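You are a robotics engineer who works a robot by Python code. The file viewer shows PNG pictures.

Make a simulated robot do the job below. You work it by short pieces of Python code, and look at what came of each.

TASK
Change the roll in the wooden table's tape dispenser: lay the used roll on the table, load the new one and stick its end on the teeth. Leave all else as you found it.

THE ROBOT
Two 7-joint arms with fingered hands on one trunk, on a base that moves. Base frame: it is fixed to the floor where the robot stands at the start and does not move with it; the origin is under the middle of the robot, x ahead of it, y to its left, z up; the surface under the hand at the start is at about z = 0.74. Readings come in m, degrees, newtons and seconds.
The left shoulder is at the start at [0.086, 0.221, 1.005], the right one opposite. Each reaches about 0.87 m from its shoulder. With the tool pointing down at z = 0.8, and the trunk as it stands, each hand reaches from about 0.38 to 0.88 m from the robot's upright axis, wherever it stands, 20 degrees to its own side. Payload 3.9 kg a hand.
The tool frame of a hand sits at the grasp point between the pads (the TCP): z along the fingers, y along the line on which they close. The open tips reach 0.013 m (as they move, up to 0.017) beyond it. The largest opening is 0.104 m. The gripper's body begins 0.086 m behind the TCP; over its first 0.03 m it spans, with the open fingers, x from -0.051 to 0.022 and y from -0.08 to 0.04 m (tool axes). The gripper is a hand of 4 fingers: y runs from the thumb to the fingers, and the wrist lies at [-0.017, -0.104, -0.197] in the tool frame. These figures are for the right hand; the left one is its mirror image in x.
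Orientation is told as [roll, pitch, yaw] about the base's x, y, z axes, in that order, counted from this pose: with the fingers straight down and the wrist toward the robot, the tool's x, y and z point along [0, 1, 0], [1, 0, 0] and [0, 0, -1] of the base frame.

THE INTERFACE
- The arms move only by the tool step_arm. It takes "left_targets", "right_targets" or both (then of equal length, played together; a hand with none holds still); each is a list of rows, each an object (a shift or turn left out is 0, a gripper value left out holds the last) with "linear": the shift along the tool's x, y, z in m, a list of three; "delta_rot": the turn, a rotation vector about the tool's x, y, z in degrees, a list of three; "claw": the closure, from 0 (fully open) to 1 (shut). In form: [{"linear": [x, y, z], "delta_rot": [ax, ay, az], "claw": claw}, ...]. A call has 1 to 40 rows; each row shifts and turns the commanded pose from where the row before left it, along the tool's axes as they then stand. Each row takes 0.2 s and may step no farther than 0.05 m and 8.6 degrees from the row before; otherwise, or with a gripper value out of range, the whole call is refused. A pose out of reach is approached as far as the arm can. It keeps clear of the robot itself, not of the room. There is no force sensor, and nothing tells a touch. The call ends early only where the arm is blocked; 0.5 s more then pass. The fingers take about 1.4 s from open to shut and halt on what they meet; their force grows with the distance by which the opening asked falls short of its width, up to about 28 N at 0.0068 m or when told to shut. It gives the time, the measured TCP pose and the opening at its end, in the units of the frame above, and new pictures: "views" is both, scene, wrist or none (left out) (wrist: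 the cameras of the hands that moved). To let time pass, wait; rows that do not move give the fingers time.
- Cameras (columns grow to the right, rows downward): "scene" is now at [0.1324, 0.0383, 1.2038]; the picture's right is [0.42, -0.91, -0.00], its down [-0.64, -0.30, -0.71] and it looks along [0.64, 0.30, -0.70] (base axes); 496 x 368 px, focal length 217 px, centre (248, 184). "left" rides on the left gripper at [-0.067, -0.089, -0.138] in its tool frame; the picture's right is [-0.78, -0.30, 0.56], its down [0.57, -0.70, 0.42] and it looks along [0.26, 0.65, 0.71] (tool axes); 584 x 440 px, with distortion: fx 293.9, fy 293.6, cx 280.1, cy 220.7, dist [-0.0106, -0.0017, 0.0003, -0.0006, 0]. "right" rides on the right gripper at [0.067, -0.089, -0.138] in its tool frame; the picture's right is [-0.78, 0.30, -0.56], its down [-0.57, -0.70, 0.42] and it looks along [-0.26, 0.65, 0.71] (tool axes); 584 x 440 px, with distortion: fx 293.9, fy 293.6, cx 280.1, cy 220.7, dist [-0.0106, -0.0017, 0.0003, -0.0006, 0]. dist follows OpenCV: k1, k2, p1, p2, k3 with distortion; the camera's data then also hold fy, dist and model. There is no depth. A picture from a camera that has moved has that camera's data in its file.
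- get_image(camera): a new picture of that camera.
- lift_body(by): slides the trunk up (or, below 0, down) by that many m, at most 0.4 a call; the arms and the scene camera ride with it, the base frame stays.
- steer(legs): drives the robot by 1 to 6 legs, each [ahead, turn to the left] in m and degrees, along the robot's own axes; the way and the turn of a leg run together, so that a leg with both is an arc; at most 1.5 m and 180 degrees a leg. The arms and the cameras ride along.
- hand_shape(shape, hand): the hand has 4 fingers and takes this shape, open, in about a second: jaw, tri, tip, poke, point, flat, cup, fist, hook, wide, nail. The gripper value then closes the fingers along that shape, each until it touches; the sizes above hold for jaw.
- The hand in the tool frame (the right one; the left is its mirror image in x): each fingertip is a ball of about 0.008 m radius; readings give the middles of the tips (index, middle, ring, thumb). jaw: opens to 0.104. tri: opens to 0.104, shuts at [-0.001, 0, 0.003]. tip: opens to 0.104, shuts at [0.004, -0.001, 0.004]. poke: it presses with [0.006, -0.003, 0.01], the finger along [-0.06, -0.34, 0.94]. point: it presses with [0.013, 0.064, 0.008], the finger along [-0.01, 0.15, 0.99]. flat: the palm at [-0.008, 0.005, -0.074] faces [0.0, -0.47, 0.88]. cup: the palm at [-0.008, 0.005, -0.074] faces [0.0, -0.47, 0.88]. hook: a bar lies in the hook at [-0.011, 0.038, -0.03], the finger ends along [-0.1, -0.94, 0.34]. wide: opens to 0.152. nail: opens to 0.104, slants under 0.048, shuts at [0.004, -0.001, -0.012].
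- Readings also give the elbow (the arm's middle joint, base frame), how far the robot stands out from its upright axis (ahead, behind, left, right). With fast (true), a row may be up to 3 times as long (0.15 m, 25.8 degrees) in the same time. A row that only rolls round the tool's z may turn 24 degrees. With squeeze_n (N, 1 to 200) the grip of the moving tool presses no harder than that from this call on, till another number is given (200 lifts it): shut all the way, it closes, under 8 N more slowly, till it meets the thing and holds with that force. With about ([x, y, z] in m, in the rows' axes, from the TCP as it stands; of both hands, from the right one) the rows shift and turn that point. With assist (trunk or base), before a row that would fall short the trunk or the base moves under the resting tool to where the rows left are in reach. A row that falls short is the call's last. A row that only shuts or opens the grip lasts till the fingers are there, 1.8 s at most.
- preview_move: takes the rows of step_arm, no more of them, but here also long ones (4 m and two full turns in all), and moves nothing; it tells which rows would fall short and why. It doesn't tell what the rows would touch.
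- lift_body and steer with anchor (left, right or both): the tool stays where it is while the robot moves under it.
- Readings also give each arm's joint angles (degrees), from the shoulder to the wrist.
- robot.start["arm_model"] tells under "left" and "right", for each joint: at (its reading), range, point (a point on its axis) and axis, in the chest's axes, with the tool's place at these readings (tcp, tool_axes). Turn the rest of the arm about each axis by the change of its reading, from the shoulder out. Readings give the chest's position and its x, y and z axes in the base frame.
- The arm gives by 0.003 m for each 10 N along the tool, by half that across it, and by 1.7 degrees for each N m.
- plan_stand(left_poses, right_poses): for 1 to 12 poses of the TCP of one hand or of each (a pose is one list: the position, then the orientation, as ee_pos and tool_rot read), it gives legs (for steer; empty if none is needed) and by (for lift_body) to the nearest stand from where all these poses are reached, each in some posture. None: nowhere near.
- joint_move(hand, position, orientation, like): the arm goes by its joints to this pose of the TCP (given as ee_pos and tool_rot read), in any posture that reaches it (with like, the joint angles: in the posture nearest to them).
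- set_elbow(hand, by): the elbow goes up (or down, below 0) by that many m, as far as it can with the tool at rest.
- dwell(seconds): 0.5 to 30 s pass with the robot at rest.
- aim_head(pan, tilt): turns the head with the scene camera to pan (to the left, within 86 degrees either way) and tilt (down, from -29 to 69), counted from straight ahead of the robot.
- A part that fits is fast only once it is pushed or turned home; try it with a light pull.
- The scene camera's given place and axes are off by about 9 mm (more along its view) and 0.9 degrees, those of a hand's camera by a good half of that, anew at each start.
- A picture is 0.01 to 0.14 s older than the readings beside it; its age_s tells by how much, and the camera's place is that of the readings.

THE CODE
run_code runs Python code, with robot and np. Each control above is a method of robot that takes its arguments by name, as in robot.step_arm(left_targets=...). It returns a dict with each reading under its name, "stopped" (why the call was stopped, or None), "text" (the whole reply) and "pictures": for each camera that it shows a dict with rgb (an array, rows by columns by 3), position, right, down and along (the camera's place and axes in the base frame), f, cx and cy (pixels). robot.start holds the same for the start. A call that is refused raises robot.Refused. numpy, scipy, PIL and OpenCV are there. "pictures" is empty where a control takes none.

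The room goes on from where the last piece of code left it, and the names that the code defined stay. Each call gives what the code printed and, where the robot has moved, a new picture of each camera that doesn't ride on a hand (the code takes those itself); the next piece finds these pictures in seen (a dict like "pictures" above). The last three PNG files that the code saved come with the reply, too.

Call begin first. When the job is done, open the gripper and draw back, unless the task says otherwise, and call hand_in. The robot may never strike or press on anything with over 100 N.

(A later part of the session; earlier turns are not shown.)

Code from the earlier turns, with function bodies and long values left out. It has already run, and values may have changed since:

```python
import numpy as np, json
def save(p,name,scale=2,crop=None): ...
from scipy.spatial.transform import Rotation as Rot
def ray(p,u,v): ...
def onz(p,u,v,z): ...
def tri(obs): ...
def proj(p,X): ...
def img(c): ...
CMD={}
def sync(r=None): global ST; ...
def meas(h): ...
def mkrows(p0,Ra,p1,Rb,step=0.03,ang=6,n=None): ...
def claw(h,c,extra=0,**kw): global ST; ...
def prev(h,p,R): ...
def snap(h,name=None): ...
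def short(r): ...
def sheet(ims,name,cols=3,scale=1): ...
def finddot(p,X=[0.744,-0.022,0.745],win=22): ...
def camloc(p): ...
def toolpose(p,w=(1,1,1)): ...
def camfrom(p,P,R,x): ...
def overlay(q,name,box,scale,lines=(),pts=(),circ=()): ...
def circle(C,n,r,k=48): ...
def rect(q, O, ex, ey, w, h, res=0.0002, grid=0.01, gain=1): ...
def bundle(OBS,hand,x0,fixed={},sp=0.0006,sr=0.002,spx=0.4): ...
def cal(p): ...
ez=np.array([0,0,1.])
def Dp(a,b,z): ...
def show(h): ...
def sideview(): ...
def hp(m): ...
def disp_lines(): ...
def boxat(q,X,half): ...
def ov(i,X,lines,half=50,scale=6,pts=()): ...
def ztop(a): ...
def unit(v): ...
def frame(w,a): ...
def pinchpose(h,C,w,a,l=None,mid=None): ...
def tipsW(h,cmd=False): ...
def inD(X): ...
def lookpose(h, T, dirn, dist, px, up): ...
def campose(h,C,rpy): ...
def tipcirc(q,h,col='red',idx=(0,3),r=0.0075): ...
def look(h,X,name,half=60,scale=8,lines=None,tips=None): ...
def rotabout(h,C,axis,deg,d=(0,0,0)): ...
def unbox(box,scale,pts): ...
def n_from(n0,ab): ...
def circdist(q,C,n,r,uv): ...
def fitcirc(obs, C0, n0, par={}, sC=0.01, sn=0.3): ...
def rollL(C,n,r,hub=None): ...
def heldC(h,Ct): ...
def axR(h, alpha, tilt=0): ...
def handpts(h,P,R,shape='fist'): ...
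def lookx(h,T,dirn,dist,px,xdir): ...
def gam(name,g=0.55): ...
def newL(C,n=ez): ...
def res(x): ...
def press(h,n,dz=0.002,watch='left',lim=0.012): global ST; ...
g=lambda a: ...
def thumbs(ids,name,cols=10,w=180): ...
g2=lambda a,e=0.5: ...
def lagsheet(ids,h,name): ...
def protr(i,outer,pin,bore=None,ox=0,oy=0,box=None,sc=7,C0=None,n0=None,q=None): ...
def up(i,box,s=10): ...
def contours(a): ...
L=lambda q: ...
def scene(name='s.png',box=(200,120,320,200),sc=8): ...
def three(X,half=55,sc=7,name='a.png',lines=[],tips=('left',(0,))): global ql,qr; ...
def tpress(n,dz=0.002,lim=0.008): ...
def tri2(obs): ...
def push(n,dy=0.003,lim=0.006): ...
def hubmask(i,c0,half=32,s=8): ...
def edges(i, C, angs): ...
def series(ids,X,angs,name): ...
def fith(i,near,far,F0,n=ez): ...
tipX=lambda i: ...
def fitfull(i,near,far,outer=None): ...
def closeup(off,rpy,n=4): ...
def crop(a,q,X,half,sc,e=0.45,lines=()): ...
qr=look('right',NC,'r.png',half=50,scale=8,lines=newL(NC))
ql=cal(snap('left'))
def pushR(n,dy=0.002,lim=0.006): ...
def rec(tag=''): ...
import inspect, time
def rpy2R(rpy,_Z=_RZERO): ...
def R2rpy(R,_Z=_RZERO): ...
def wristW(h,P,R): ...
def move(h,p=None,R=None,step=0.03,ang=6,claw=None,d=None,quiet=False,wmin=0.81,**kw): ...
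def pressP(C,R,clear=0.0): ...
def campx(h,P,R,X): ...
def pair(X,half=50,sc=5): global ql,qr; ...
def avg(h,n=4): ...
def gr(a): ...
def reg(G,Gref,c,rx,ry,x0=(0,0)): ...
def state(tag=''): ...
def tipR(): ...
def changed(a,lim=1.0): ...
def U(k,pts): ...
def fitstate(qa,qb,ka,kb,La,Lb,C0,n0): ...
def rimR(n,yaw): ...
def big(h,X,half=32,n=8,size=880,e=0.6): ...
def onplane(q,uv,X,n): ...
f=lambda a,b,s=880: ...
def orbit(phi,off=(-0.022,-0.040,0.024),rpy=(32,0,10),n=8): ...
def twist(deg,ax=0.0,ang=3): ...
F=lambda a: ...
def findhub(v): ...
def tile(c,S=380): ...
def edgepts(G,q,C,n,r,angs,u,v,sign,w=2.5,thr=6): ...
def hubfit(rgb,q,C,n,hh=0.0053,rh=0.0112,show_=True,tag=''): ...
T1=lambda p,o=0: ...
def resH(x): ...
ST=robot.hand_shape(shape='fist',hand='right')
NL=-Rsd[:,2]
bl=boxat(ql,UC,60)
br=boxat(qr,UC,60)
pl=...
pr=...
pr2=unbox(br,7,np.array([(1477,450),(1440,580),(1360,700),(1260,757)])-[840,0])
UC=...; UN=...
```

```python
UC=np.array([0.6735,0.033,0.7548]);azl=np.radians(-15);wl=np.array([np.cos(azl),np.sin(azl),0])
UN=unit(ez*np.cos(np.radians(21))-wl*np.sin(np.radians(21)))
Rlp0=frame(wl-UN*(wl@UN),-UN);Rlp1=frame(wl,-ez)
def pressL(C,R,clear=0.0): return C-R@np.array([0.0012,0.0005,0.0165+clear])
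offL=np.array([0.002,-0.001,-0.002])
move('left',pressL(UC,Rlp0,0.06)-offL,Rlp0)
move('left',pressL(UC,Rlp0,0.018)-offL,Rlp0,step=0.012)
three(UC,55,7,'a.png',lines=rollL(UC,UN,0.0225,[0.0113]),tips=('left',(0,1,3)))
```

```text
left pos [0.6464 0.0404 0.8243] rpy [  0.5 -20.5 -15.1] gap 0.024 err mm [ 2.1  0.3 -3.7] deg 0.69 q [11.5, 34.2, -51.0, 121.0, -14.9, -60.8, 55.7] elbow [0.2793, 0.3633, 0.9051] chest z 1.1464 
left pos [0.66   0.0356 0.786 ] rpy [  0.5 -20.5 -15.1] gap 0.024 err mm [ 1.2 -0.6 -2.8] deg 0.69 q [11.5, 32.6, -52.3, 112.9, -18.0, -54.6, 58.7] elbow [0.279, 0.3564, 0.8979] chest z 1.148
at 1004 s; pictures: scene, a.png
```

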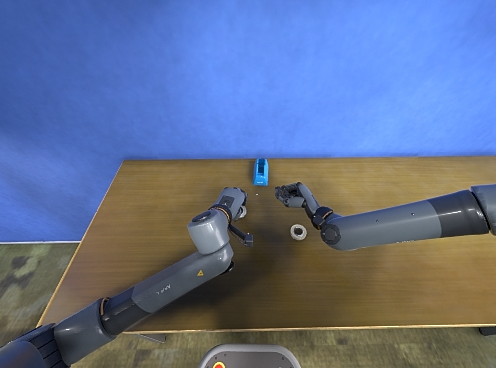

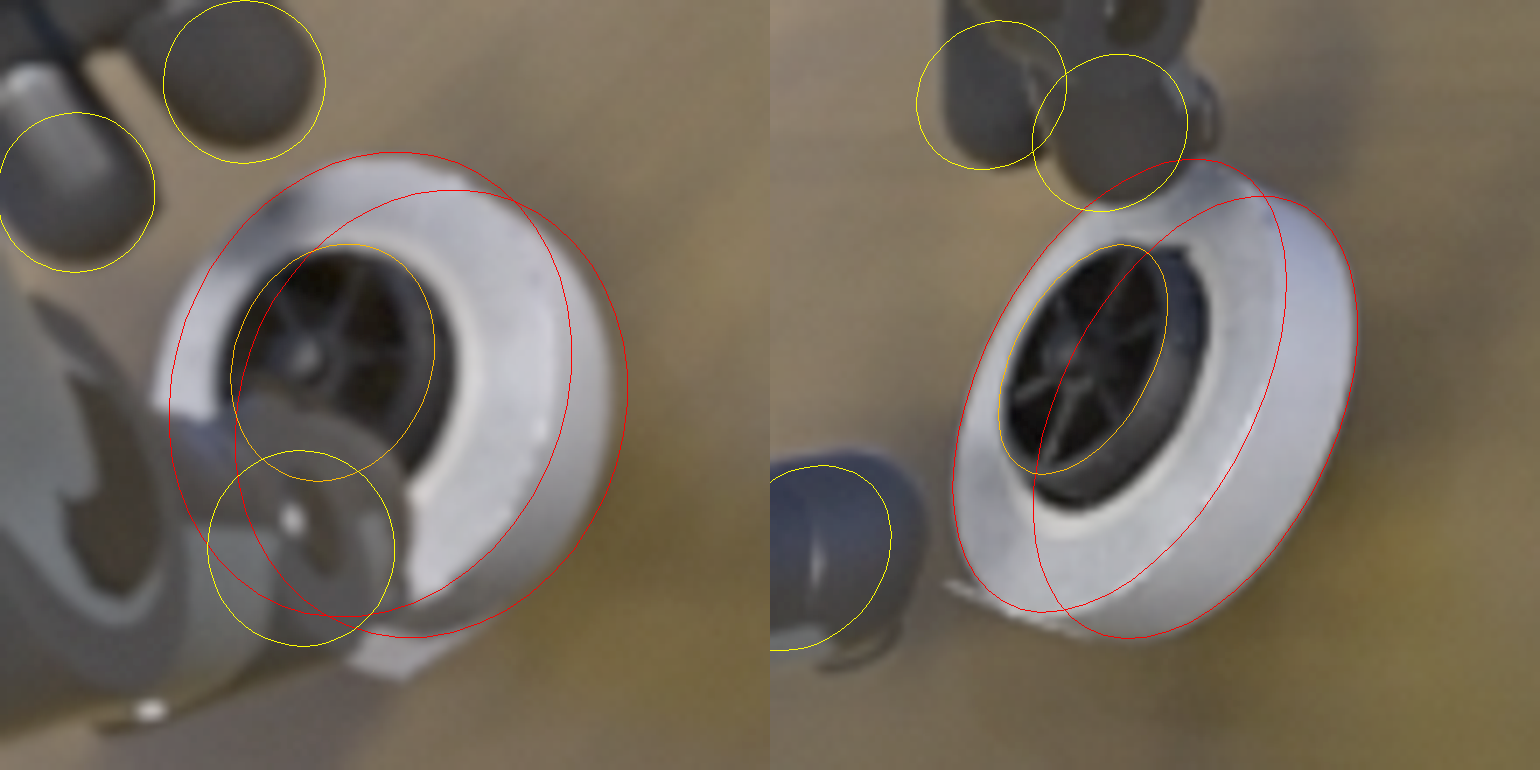

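```python
bl=boxat(ql,UC,55);br=boxat(qr,UC,55)
pl=unbox(bl,7,[(385,155),(480,188),(545,280),(555,380),(530,490),(480,560),(420,603),(153,390),(180,295),(300,182)])
pl2=unbox(bl,7,[(612,380),(590,270),(590,500),(530,590)])
pr=unbox(br,7,np.array([(1195,160),(1265,195),(1287,290),(1255,430),(1180,545),(1050,615),(975,575),(950,480),(985,345),(1060,230)])-[770,0])
pr2=unbox(br,7,np.array([(1358,320),(1325,470),(1240,590),(1140,641)])-[770,0])
C1,n1,_=fitcirc([(ql,pl,0.006,0.0222),(ql,pl2,-0.006,0.0222),(qr,pr,0.006,0.0222),(qr,pr2,-0.006,0.0222)],UC,UN,sC=0.005,sn=0.2)
C2,n2,_=fitcirc([(ql,pl,0.006,0.0222),(ql,pl2,-0.006,0.0222)],C1,n1,sC=0.002,sn=0.03)
for C_,n_ in((C1,n1),(C2,n2)): print('tool',ql['R'].T@(C_-ql['P']),ql['R'].T@n_)
UC=(C1+C2)/2;UN=unit(n1+n2);ct=ql['R'].T@(UC-ql['P']);dt=ct-np.array([0.0012,0.0005,0.0165]);print(dt)
move('left',d=Rlp0@np.array([dt[0],dt[1],dt[2]-0.006]),step=0.006,quiet=True)
move('left',d=Rlp0@np.array([0,0,0.005]),step=0.0025)
three(UC,55,7,'a.png',lines=rollL(UC,UN,0.0222,[0.0113]),tips=('left',(0,1,3)));print(ST['left_fingertips'])
```

```text
C [0.6742 0.034  0.7543] n [-0.3705  0.0543  0.9273] {} rms px 0.79 sd mm [0.3 0.3 0.3] deg [0.7 0.8]
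C [0.6719 0.034  0.7569] n [-0.3782  0.0843  0.9219] {} rms px 0.51 sd mm [1.1 0.2 0.9] deg [1.3 0.9]
tool [0.003  0.0029 0.0342] [-0.0354 -0.024  -0.9991]
tool [0.0024 0.0016 0.031 ] [-0.0085 -0.0402 -0.9992]
[0.0015 0.0017 0.0161]
left pos [0.6673 0.034  0.7727] rpy [  0.4 -20.5 -15.1] gap 0.024 err mm [ 1.3 -1.8 -2.6] deg 0.63 q [11.9, 31.5, -52.3, 109.7, -18.6, -52.5, 59.4] elbow [0.2805, 0.3512, 0.8961] chest z 1.148 
[[-0.0091, 0.0205, 0.0043], [0.0107, 0.0206, 0.0033], [0.0301, -0.0072, -0.0543], [0.0003, -0.0213, 0.0031]]
at 1006 s; pictures: scene, a.png
```

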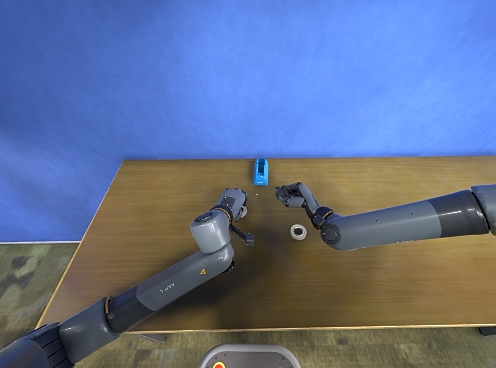

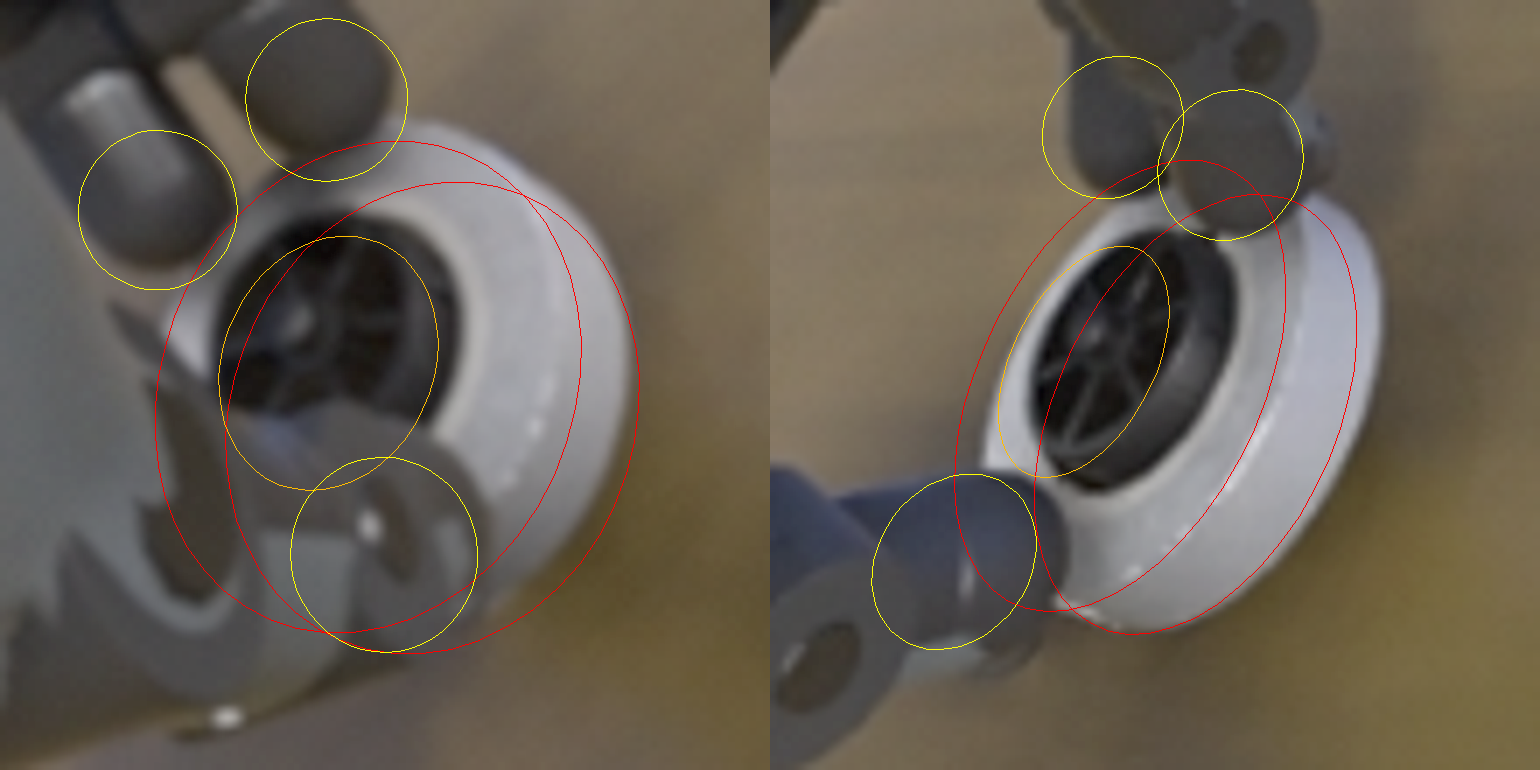

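```python
PIN=UC-UN*0.0135
Pa,Ra_=CMD['left'];pin_t=Ra_.T@(PIN-Pa);print(PIN,pin_t)
rvv=Rot.from_matrix(Rlp1@Ra_.T).as_rotvec()
for k in range(1,8):
    Rk=Rot.from_rotvec(rvv*k/7).as_matrix()@Ra_
    move('left',PIN-Rk@pin_t,Rk,quiet=(k!=7))
UL=PIN+ez*0.0135
three(UL,55,7,'b.png',lines=rollL(UL,ez,0.0222,[0.0113]),tips=('left',(0,1,3)))
print(ST['left_fingertips'])
```

```text
[0.6781 0.0331 0.7431] [0.0005 0.     0.0345]
left pos [0.679  0.0312 0.7748] rpy [  0.1   0.2 -14.9] gap 0.0241 err mm [ 1.1 -1.4 -2.8] deg 0.24 q [26.1, 29.0, -50.5, 106.8, 12.0, -72.4, 47.9] elbow [0.3544, 0.3321, 0.9218] chest z 1.1472 
[[-0.0091, 0.0205, 0.0043], [0.0107, 0.0206, 0.0033], [0.0301, -0.0072, -0.0543], [0.0003, -0.0213, 0.0031]]
at 1011 s; pictures: scene, b.png
```

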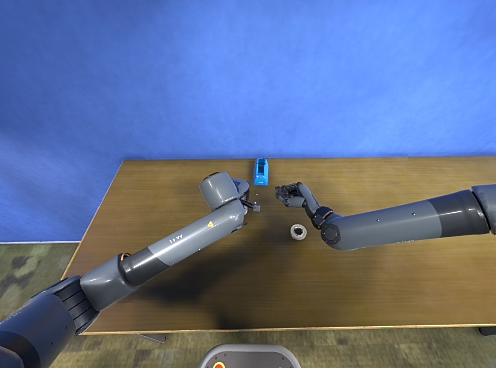

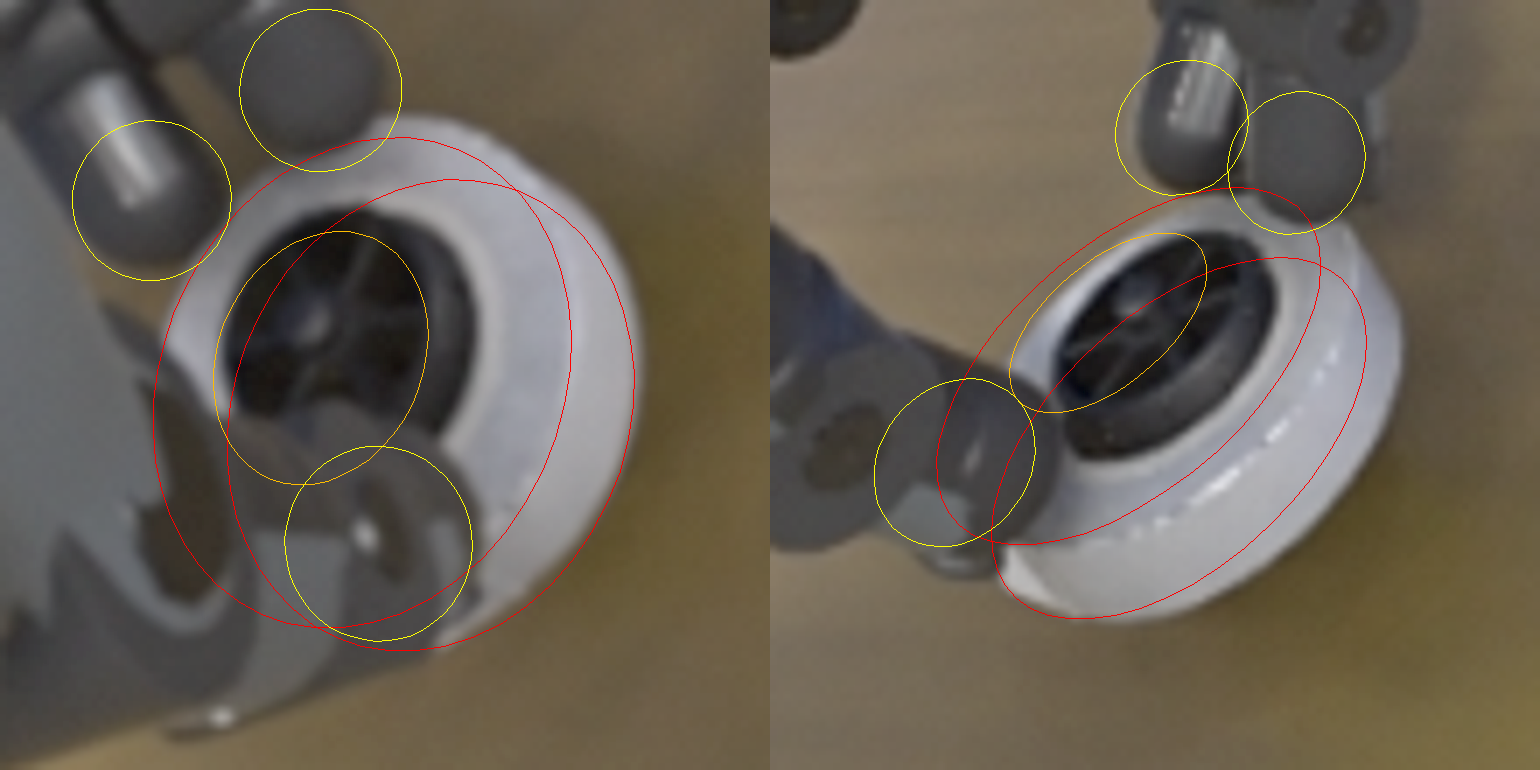

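```python
bl=boxat(ql,UL,55);br=boxat(qr,UL,55)
pl=unbox(bl,7,[(415,115),(500,150),(560,240),(568,340),(545,440),(490,530),(160,335),(200,260)])
pl2=unbox(bl,7,[(642,330),(610,230),(620,470),(540,575),(450,640)])
pr=unbox(br,7,np.array([(1230,192),(1130,228),(1020,340),(1345,330),(1290,420),(1200,495),(1100,538),(1010,543)])-[770,0])
pr2=unbox(br,7,np.array([(1402,350),(1370,450),(1280,550),(1150,620),(1060,615)])-[770,0])
C1,n1,_=fitcirc([(ql,pl,0.006,0.0222),(ql,pl2,-0.006,0.0222),(qr,pr,0.006,0.0222),(qr,pr2,-0.006,0.0222)],UL,ez,sC=0.005,sn=0.2)
C2,n2,_=fitcirc([(ql,pl,0.006,0.0222),(ql,pl2,-0.006,0.0222)],C1,n1,sC=0.002,sn=0.05)
for C_,n_ in((C1,n1),(C2,n2)): print('tool',ql['R'].T@(C_-ql['P']),ql['R'].T@n_,'pin',ql['R'].T@(C_-n_*0.0135-ql['P']))
```

```text
C [0.681  0.0319 0.7533] n [-0.0077 -0.027   0.9996] {} rms px 1.1 sd mm [0.3 0.3 0.3] deg [0.8 0.6]
C [0.6769 0.0308 0.7598] n [0.0401 0.0326 0.9987] {} rms px 0.64 sd mm [1.3 0.3 1.9] deg [1.3 1. ]
tool [0.0018 0.0021 0.0213] [-0.0266 -0.0041 -0.9996] pin [0.0022 0.0022 0.0348]
tool [-0.0003 -0.0015  0.0148] [ 0.0433  0.0267 -0.9987] pin [-0.0009 -0.0019  0.0283]
at 1011 s; pictures: none, as the robot has not moved
```

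```python
A0,q0=avg('right');G0=gr(A0)
pinpx=unbox(br,7,[(1135-770,310)])[0];corepx=unbox(br,7,[(1215-770,428)])[0];rimpx=unbox(br,7,[(1290-770,540)])[0];ZP0=CMD['left'][0][2]
E0=-2.6
def tipRL():
    T=np.array(ST['left_fingertips'])[[0,1,3],:2]
    c=np.linalg.solve(2*(T[1:]-T[0]),(T[1:]**2).sum(1)-(T[0]**2).sum());return round(np.linalg.norm(T[0]-c)*1000,1)
def stateL(tag='',n=4):
    a,q=avg('right',n);G=gr(a);l=cal(snap('left'))
    s1=reg(G,G0,corepx,13,9);s2=reg(G,G0,pinpx,9,8,np.round(s1))
    e=(l['P'][2]-CMD['left'][0][2])*1000
    print(tag,'t',ST['time_s'],'dz',round((CMD['left'][0][2]-ZP0)*1000,1),'err',round(e,1),'F',round((e-E0)/0.3),'core',np.round(s1,2),'hub-core',np.round(s2-s1,2),'R',tipRL(),ST['left_tool_rot'])
    return (e-E0)/0.3,s1,s2-s1
stateL('ref')
for k in range(7):
    move('left',d=[0,0,-0.002],quiet=True);F_,s1,s2=stateL('load')
    if k==1: ims=pair(UL,50,6)
    if np.linalg.norm(s1)>7 or np.linalg.norm(s2)>2 or tipRL()>25: print('changed');break
sheet(ims+pair(UL,50,6),'a.png',2)
```

```text
ref t 1010.8 dz 0.0 err -3.1 F -2 core [ 0. -0.] hub-core [-0.  0.] R 22.1 [0.1, 0.2, -14.9]
load t 1011.3 dz -2.0 err -1.1 F 5 core [ 0.38 -1.87] hub-core [0.09 0.98] R 22.1 [0.1, 0.2, -14.9]
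load t 1011.6 dz -4.0 err -0.7 F 6 core [ 0.41 -1.84] hub-core [0.46 0.81] R 22.6 [0.1, 0.1, -14.9]
load t 1012.2 dz -6.0 err 1.6 F 14 core [ 1.4  -2.36] hub-core [0.38 1.  ] R 22.7 [0.1, -0.1, -14.9]
load t 1012.6 dz -8.0 err 3.6 F 21 core [ 1.05 -1.56] hub-core [0.38 0.4 ] R 22.6 [0.1, -0.3, -15.0]
load t 1013.3 dz -10.0 err 5.8 F 28 core [ 1.54 -2.14] hub-core [0.44 0.65] R 22.6 [0.1, -0.5, -14.9]
load t 1014.0 dz -12.0 err 7.7 F 34 core [ 2.35 -2.55] hub-core [0.15 1.02] R 22.4 [0.3, -0.3, -15.0]
load t 1014.7 dz -14.0 err 9.4 F 40 core [ 4.01 -3.81] hub-core [-0.19  1.35] R 22.7 [0.5, -0.4, -14.9]
at 1015 s; pictures: scene, a.png
```

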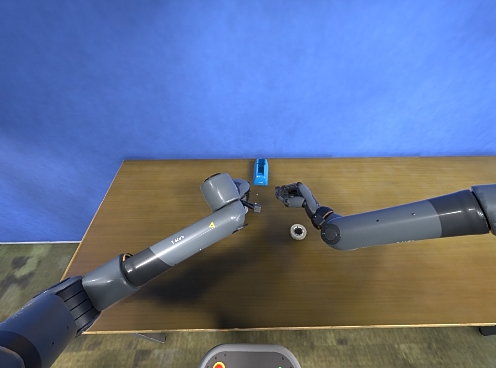

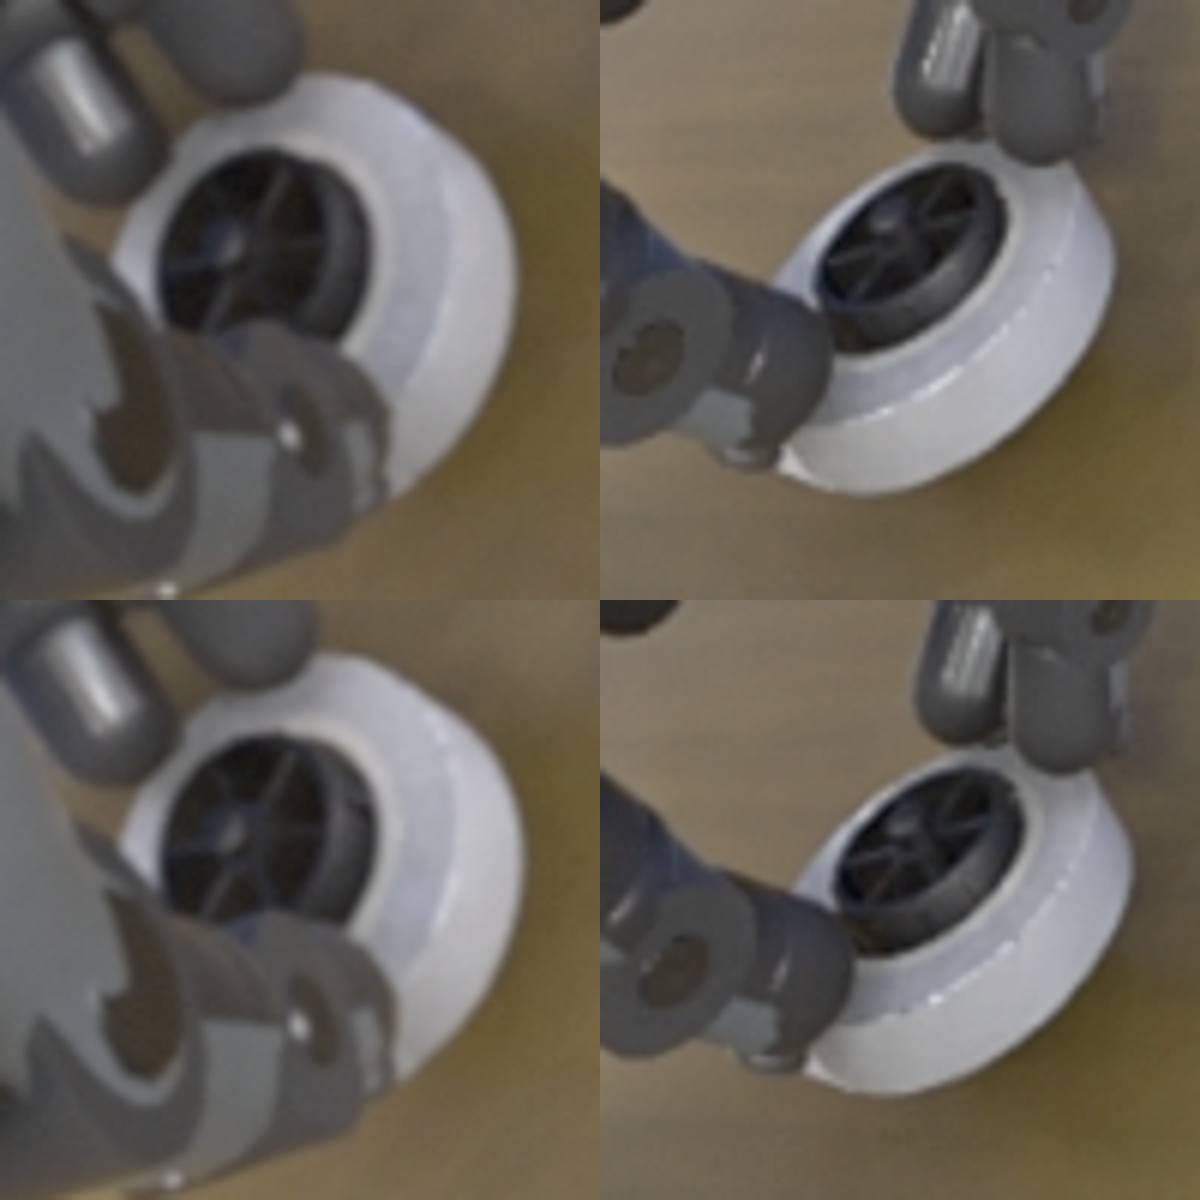

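```python
def reref():
    global A0,q0,G0,pinpx,corepx
    a,q=avg('right',8);G=gr(a);s1=reg(G,G0,corepx,13,9,(2,-2));s2=reg(G,G0,pinpx,9,8,np.round(s1))
    pinpx=pinpx+s2;corepx=corepx+s2;A0,q0,G0=a,q,G
reref()
ok=True
for k in range(4):
    move('left',d=[0,0,-0.0015],quiet=True);F_,s1,s2=stateL('load')
    if np.linalg.norm(s1)>6 or np.linalg.norm(s2)>2 or tipRL()>24.5: print('changed');ok=False;break
    if F_>56: break
if ok:
    ST=robot.dwell(seconds=3);reref();ims=pair(UL,50,6)
    t0=time.time()
    for k in range(3):
        ST=robot.dwell(seconds=20);F_,s1,s2=stateL('dwell',8)
    print('wall',time.time()-t0)
    sheet(ims+pair(UL,50,6),'a.png',2)
```

```text
load t 1015.5 dz -15.5 err 11.2 F 46 core [-0.26  0.32] hub-core [ 0.14 -0.22] R 22.7 [0.4, -0.5, -15.0]
load t 1016.1 dz -17.0 err 12.9 F 52 core [ 0.47 -0.6 ] hub-core [0.05 0.26] R 22.6 [0.5, -0.6, -15.1]
load t 1016.6 dz -18.5 err 13.6 F 54 core [ 0.2  -0.11] hub-core [ 0.34 -0.1 ] R 22.5 [0.4, -0.6, -15.1]
load t 1017.3 dz -20.0 err 15.1 F 59 core [ 0.8  -0.17] hub-core [ 0.3  -0.16] R 22.5 [0.4, -0.7, -15.1]
dwell t 1040.3 dz -20.0 err 13.5 F 54 core [-0.18  0.01] hub-core [-1.13 -0.49] R 21.5 [0.4, -0.8, -15.1]
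dwell t 1060.3 dz -20.0 err 13.3 F 53 core [-0.59  0.08] hub-core [-0.92 -0.25] R 21.6 [0.4, -0.8, -15.0]
dwell t 1080.3 dz -20.0 err 13.1 F 52 core [-0.15  0.39] hub-core [-1.52 -0.41] R 21.4 [0.3, -0.7, -15.1]
wall 117.36217188835144
at 1080 s; pictures: scene, a.png
```

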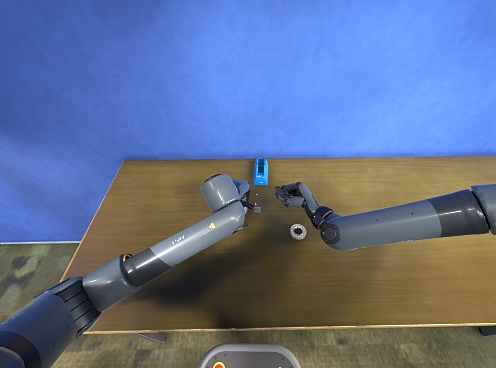

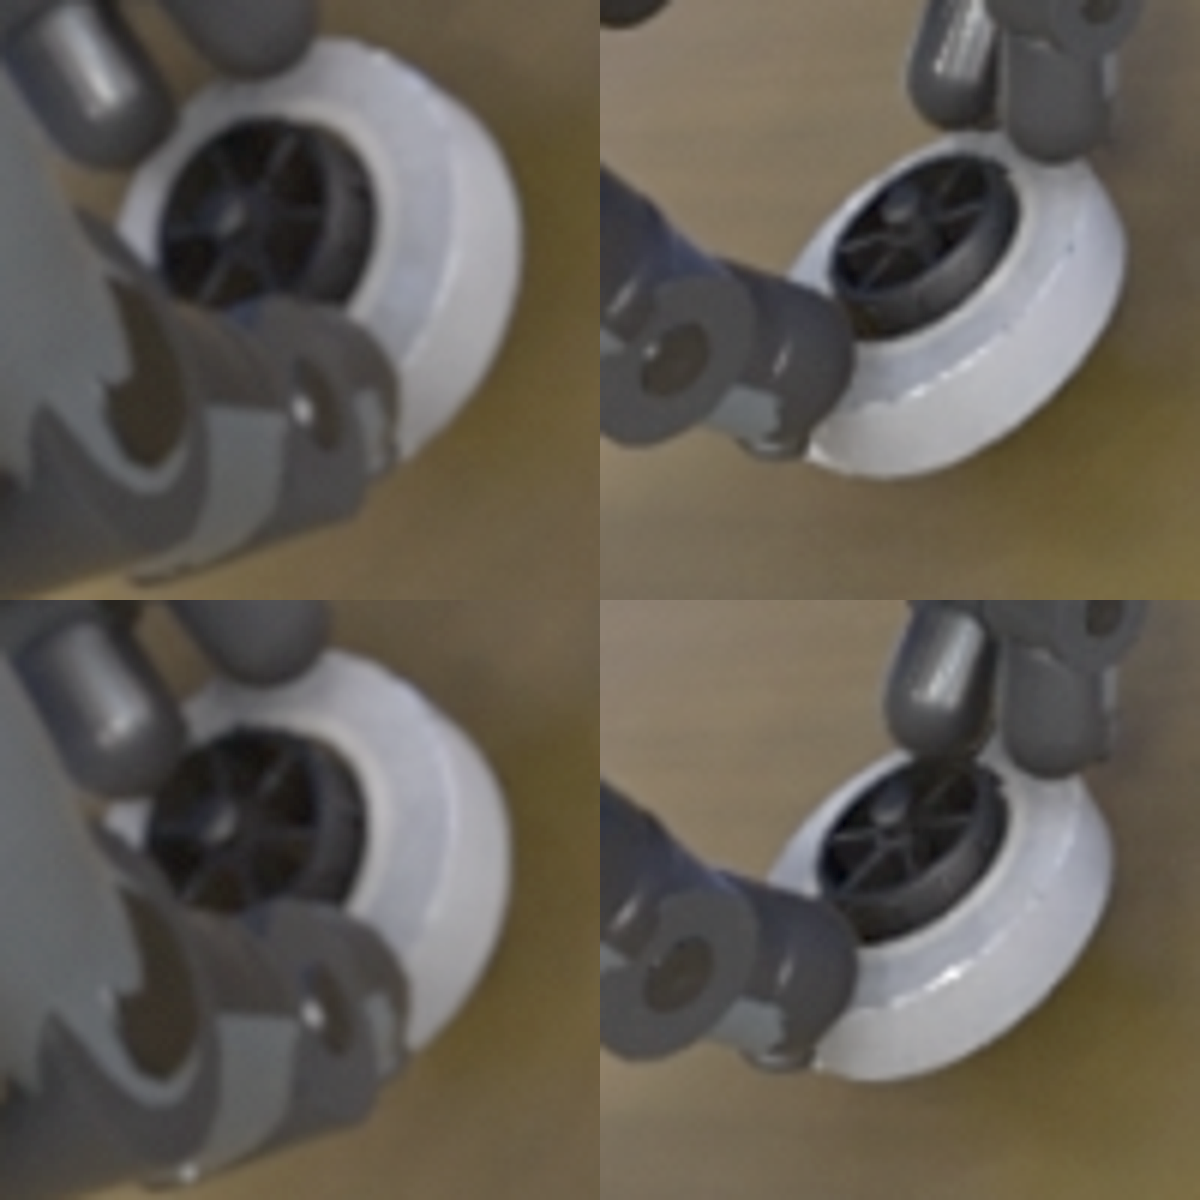

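```python
move('left',d=[0,0,0.0145],step=0.003,quiet=True);stateL('unload')
print(ST['left_fingertips'])
three(UL,45,9,'a.png',tips=None)
print(boxat(ql,UL,45),boxat(qr,UL,45))
for pt in (10,17):
    prev('left',CMD['left'][0],rpy2R([0,pt,-15]))
print([(j['range']) for j in robot.start['arm_model']['left']['joints']] if 'joints' in robot.start['arm_model']['left'] else robot.start['arm_model']['left'])
```

```text
unload t 1081.7 dz -5.5 err 0.0 F 9 core [-4.19  0.2 ] hub-core [-0.31  0.7 ] R 20.7 [0.3, 0.2, -15.0]
[[-0.0086, 0.0206, 0.0044], [0.0116, 0.0177, 0.0029], [0.03, -0.0051, -0.0609], [0.0001, -0.0194, 0.0022]]
(246, 242, 336, 332) (140, 324, 230, 414)
every row is in reach
left fingertips at the last pose, as now bent (base frame): [[0.696, 0.018, 0.762], [0.698, 0.038, 0.763], [0.692, 0.059, 0.831], [0.66, 0.037, 0.771]]
every row is in reach
left fingertips at the last pose, as now bent (base frame): [[0.695, 0.018, 0.759], [0.697, 0.038, 0.761], [0.699, 0.057, 0.829], [0.66, 0.037, 0.773]]
{'at': [51.22, 66.31, -40.88, 128.87, 53.26, -87.8, 65.91], 'range': [[-66.0, 170.0], [-23.0, 147.0], [-147.0, 147.0], [2.0, 144.0], [-164.0, 164.0], [-115.0, 115.0], [-172.0, 172.0]], 'point': [[0.0698, 0.1536, 0.0001], [0.0859, 0.2208, 0.0074], [0.1301, 0.294, -0.0072], [0.259, 0.45, -0.037], [0.3249, 0.3609, -0.0148], [0.4507, 0.1746, 0.0688], [0.4838, 0.1746, 0.0249]], 'axis': [[0.0, -0.9553, -0.2955], [0.6262, -0.2304, 0.7448], [-0.5102, -0.8435, 0.1681], [0.0359, -0.2162, -0.9757], [-0.3488, 0.9122, -0.215], [-0.729, -0.4083, -0.5494], [-0.6019, 0.0001, 0.7986]], 'slides': [False, False, False, False, False, False, False], 'tcp': [0.5551, 0.1578, -0.1277], 'tool_axes': [[0.0, 1.0, -0.0001], [1.0, 0.0, 0.0001], [0.0001, -0.0001, -1.0]]}
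at 1082 s; pictures: scene, a.png
```

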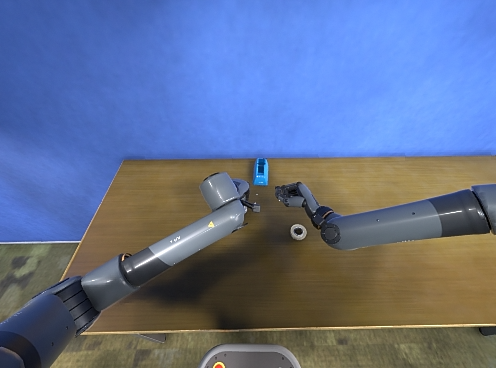

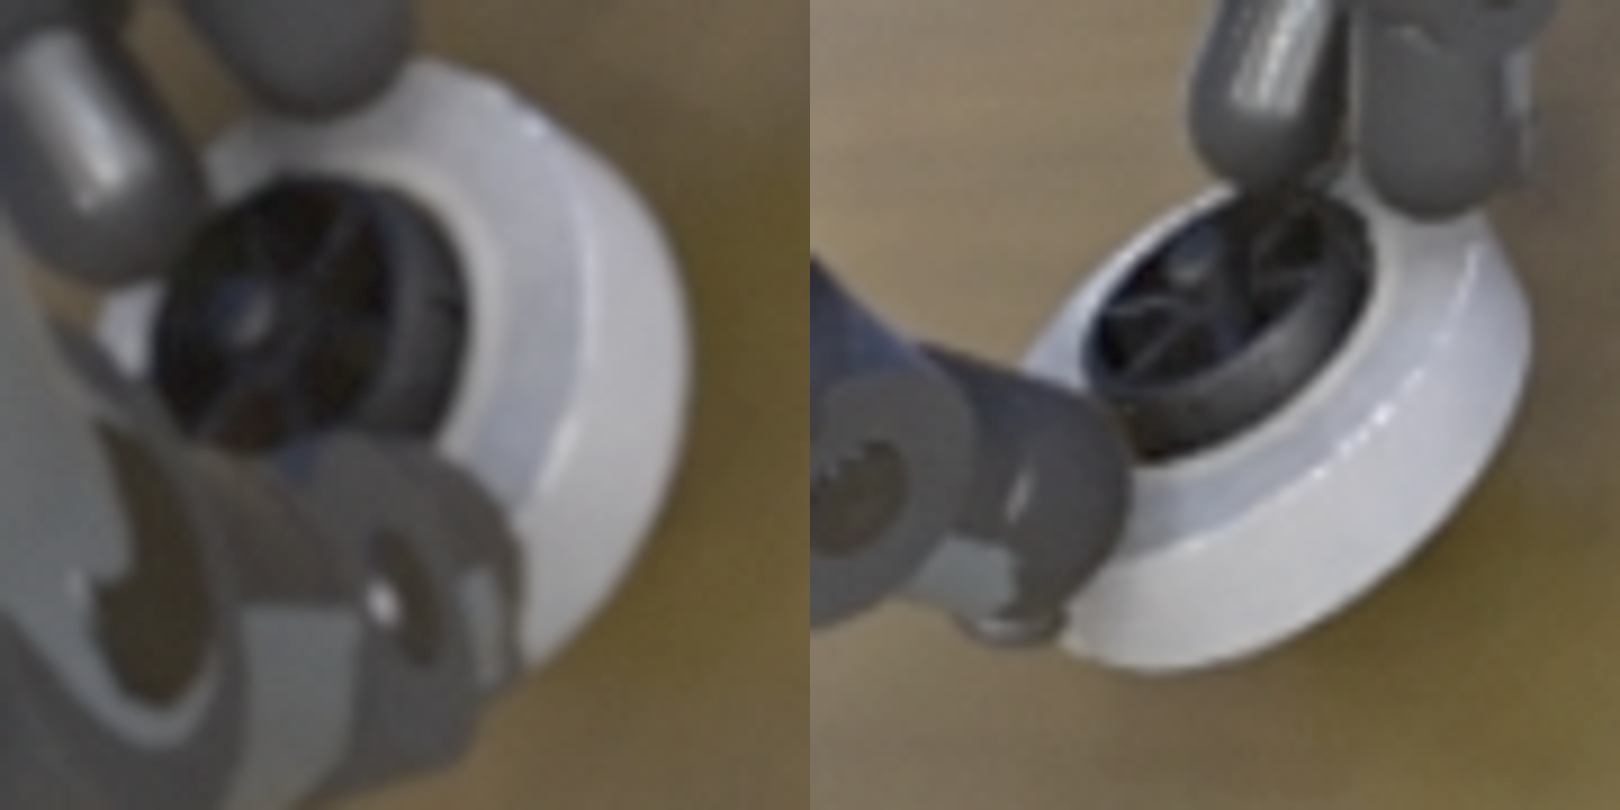

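```python
move('left',d=[0,0,0.0028],step=0.002,quiet=True)
claw('left',0.735,extra=3)
print(tipRL())
ims=pair(UL,50,5)
PINL=np.array([0.679,0.032,0.7445])
def tiltL(deg,n=None):
    P,R=CMD['left'];pt=R.T@(PINL+[0,0,0.0]-P);n=n or int(np.ceil(abs(deg)/3))
    for k in range(1,n+1):
        Rk=Rot.from_rotvec(np.cross(ez,wl)*np.radians(deg)*k/n).as_matrix()@R
        move('left',PINL-Rk@pt,Rk,quiet=(k!=n))
move('left',d=[0,0,-0.0012],quiet=True)
tiltL(16)
ims+=pair(UL+wl*0.004,50,5);print(tipRL(),ST['left_fingertips'])
sheet(ims,'a.png',2,1.4)
```

```text
left gap 0.0271 tips [[-0.009, 0.0227, 0.0041], [0.0116, 0.0219, 0.0045], [0.0304, -0.0073, -0.0542], [-0.0003, -0.0223, 0.0034]] None
23.5
left pos [0.6871 0.0297 0.7711] rpy [  0.3  16.1 -15.1] gap 0.0258 err mm [ 1.3 -0.8 -1.8] deg 0.36 q [35.7, 23.4, -47.6, 95.4, 28.5, -84.2, 41.5] elbow [0.3981, 0.2973, 0.9374] chest z 1.1465 
23.6 [[-0.0094, 0.0219, 0.0036], [0.0116, 0.0212, 0.0041], [0.0304, -0.0073, -0.0542], [-0.001, -0.0232, 0.0029]]
at 1089 s; pictures: scene, a.png
```

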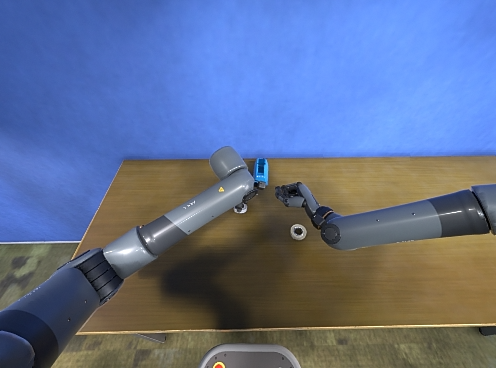

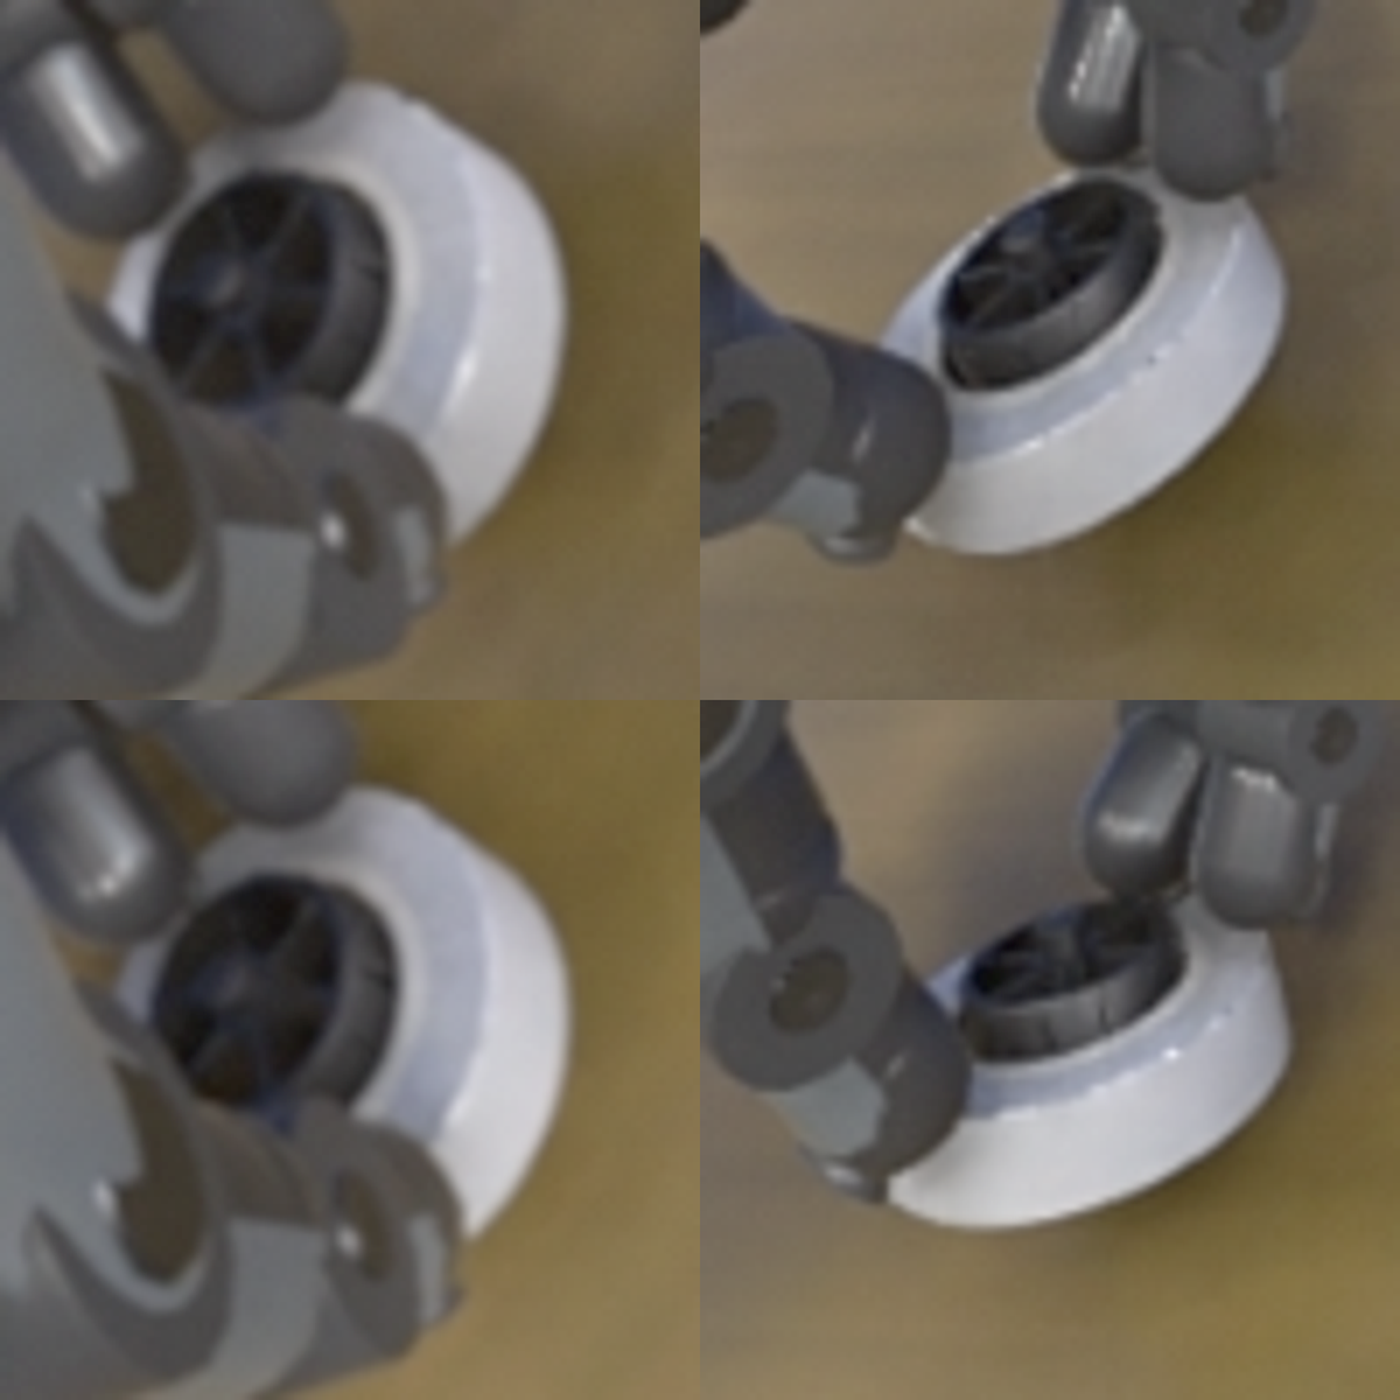

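```python
claw('left',0.768,extra=2)
ERR0=np.array([0.0013,-0.0013,-0.0027])
def forceL():
    l=cal(snap('left'));P=(l['P']*3-CMD['left'][0])/2 if np.linalg.norm(l['P']-CMD['left'][0])<0.003 else l['P']
    R=CMD['left'][1];e=R.T@(P-CMD['left'][0]-ERR0);f=-e/np.array([0.00015,0.00015,0.0003]);return f
def rep(tag):
    f=forceL();print(tag,'z',round(CMD['left'][0][2],4),'F tool',np.round(f),'|F|',round(np.linalg.norm(f)),'R',tipRL(),ST['left_tool_rot'],'TCP',ST['left_ee_pos']);return np.linalg.norm(f)
XT=UL+wl*0.004
ims=[]
for k in range(7):
    move('left',d=[0,0,-0.002],quiet=True);F_=rep('load')
    if k in(0,3): ims.append(pair(XT,45,6))
    if F_>50 or tipRL()>25: break
ims.append(pair(XT,45,6))
sheet([i[0] for i in ims]+[i[1] for i in ims],'a.png',len(ims))
```

```text
left gap 0.0245 tips [[-0.0092, 0.02, 0.0048], [0.0114, 0.0184, 0.0038], [0.0304, -0.0073, -0.0542], [0.0, -0.0209, 0.0033]] None
load z 0.7709 F tool [ 3.  4. 11.] |F| 13 R 21.4 [0.2, 16.0, -15.2] TCP [0.6874, 0.0296, 0.7709]
load z 0.7689 F tool [ 4.  8. 18.] |F| 19 R 21.4 [0.2, 16.0, -15.1] TCP [0.6874, 0.0295, 0.7708]
load z 0.7669 F tool [ 6. 10. 23.] |F| 26 R 21.0 [0.2, 15.9, -15.1] TCP [0.6874, 0.029, 0.7715]
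load z 0.7649 F tool [ 7. 13. 32.] |F| 36 R 22.0 [0.3, 15.9, -15.1] TCP [0.6881, 0.0279, 0.7719]
load z 0.7629 F tool [ 3. 11. 38.] |F| 39 R 22.1 [0.3, 15.8, -15.1] TCP [0.6895, 0.0284, 0.771]
load z 0.7609 F tool [ 7. 11. 42.] |F| 44 R 21.9 [0.3, 15.8, -15.1] TCP [0.6893, 0.0285, 0.7708]
load z 0.7589 F tool [ 9. 13. 47.] |F| 49 R 22.6 [0.4, 15.7, -15.0] TCP [0.6895, 0.0274, 0.7705]
at 1095 s; pictures: scene, a.png
```

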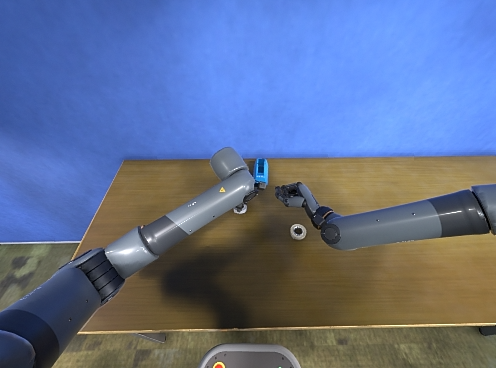

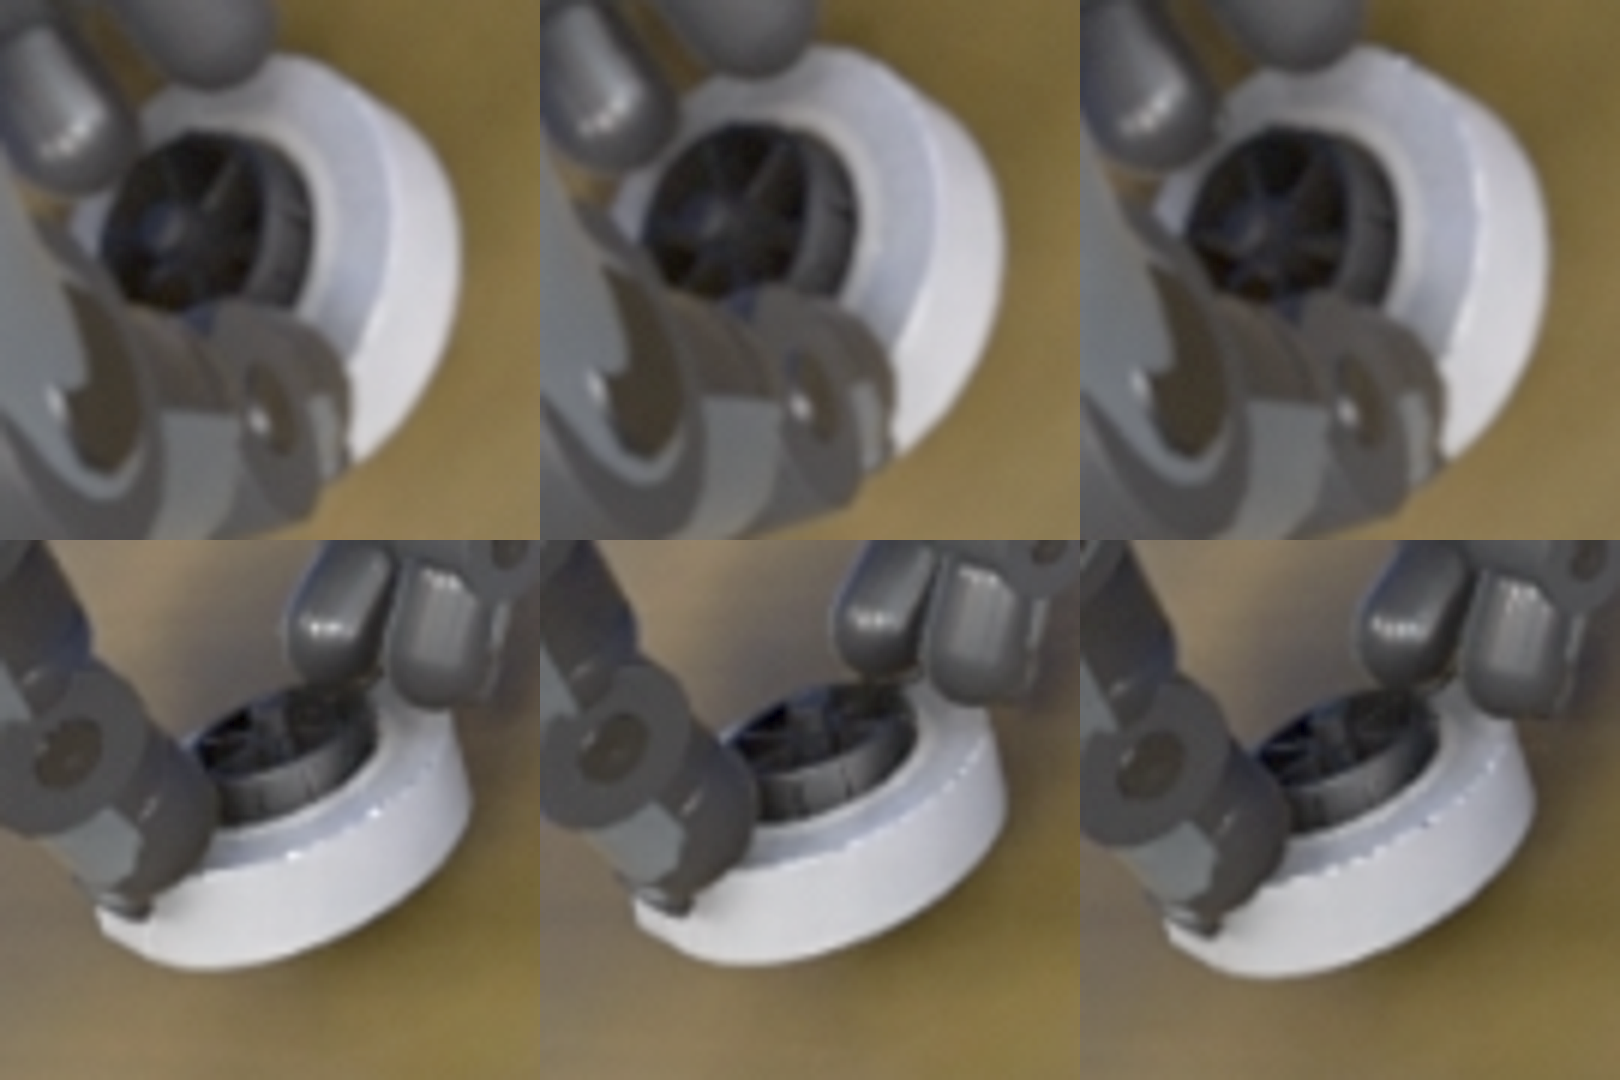

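```python
ims=[]
for k in range(5):
    move('left',d=np.array([0,0,-0.0017])+wl*0.0004,quiet=True);F_=rep('load')
    if F_>73 or tipRL()>25: break
ims.append(pair(XT,45,6))
move('left',d=[0,0,0.010],step=0.0035,quiet=True);rep('unload');ims.append(pair(XT,45,6))
move('left',d=np.array([0,0,0.0105])-wl*0.0018,step=0.0035,quiet=True);rep('unload');ims.append(pair(XT,45,6))
sheet([i[0] for i in ims]+[i[1] for i in ims],'a.png',len(ims))
```

```text
load z 0.7572 F tool [-8.  6. 39.] |F| 41 R 24.0 [0.6, 15.8, -15.0] TCP [0.6902, 0.0306, 0.7655]
load z 0.7555 F tool [-6.  8. 42.] |F| 43 R 22.7 [0.7, 15.9, -14.9] TCP [0.69, 0.0306, 0.7644]
load z 0.7538 F tool [ 3.  5. 47.] |F| 47 R 24.1 [0.7, 15.9, -14.9] TCP [0.6909, 0.0278, 0.7641]
load z 0.7521 F tool [ 4. 18. 52.] |F| 55 R 24.3 [0.8, 15.9, -14.8] TCP [0.6901, 0.0278, 0.7652]
load z 0.7504 F tool [ 0.  8. 59.] |F| 59 R 24.1 [0.8, 15.9, -14.7] TCP [0.6927, 0.0283, 0.765]
unload z 0.7604 F tool [10.  8. 28.] |F| 31 R 22.7 [0.3, 16.1, -15.1] TCP [0.6895, 0.0271, 0.7661]
unload z 0.7709 F tool [4. 4. 8.] |F| 10 R 21.4 [0.1, 16.1, -15.0] TCP [0.6877, 0.0295, 0.7702]
at 1101 s; pictures: scene, a.png
```

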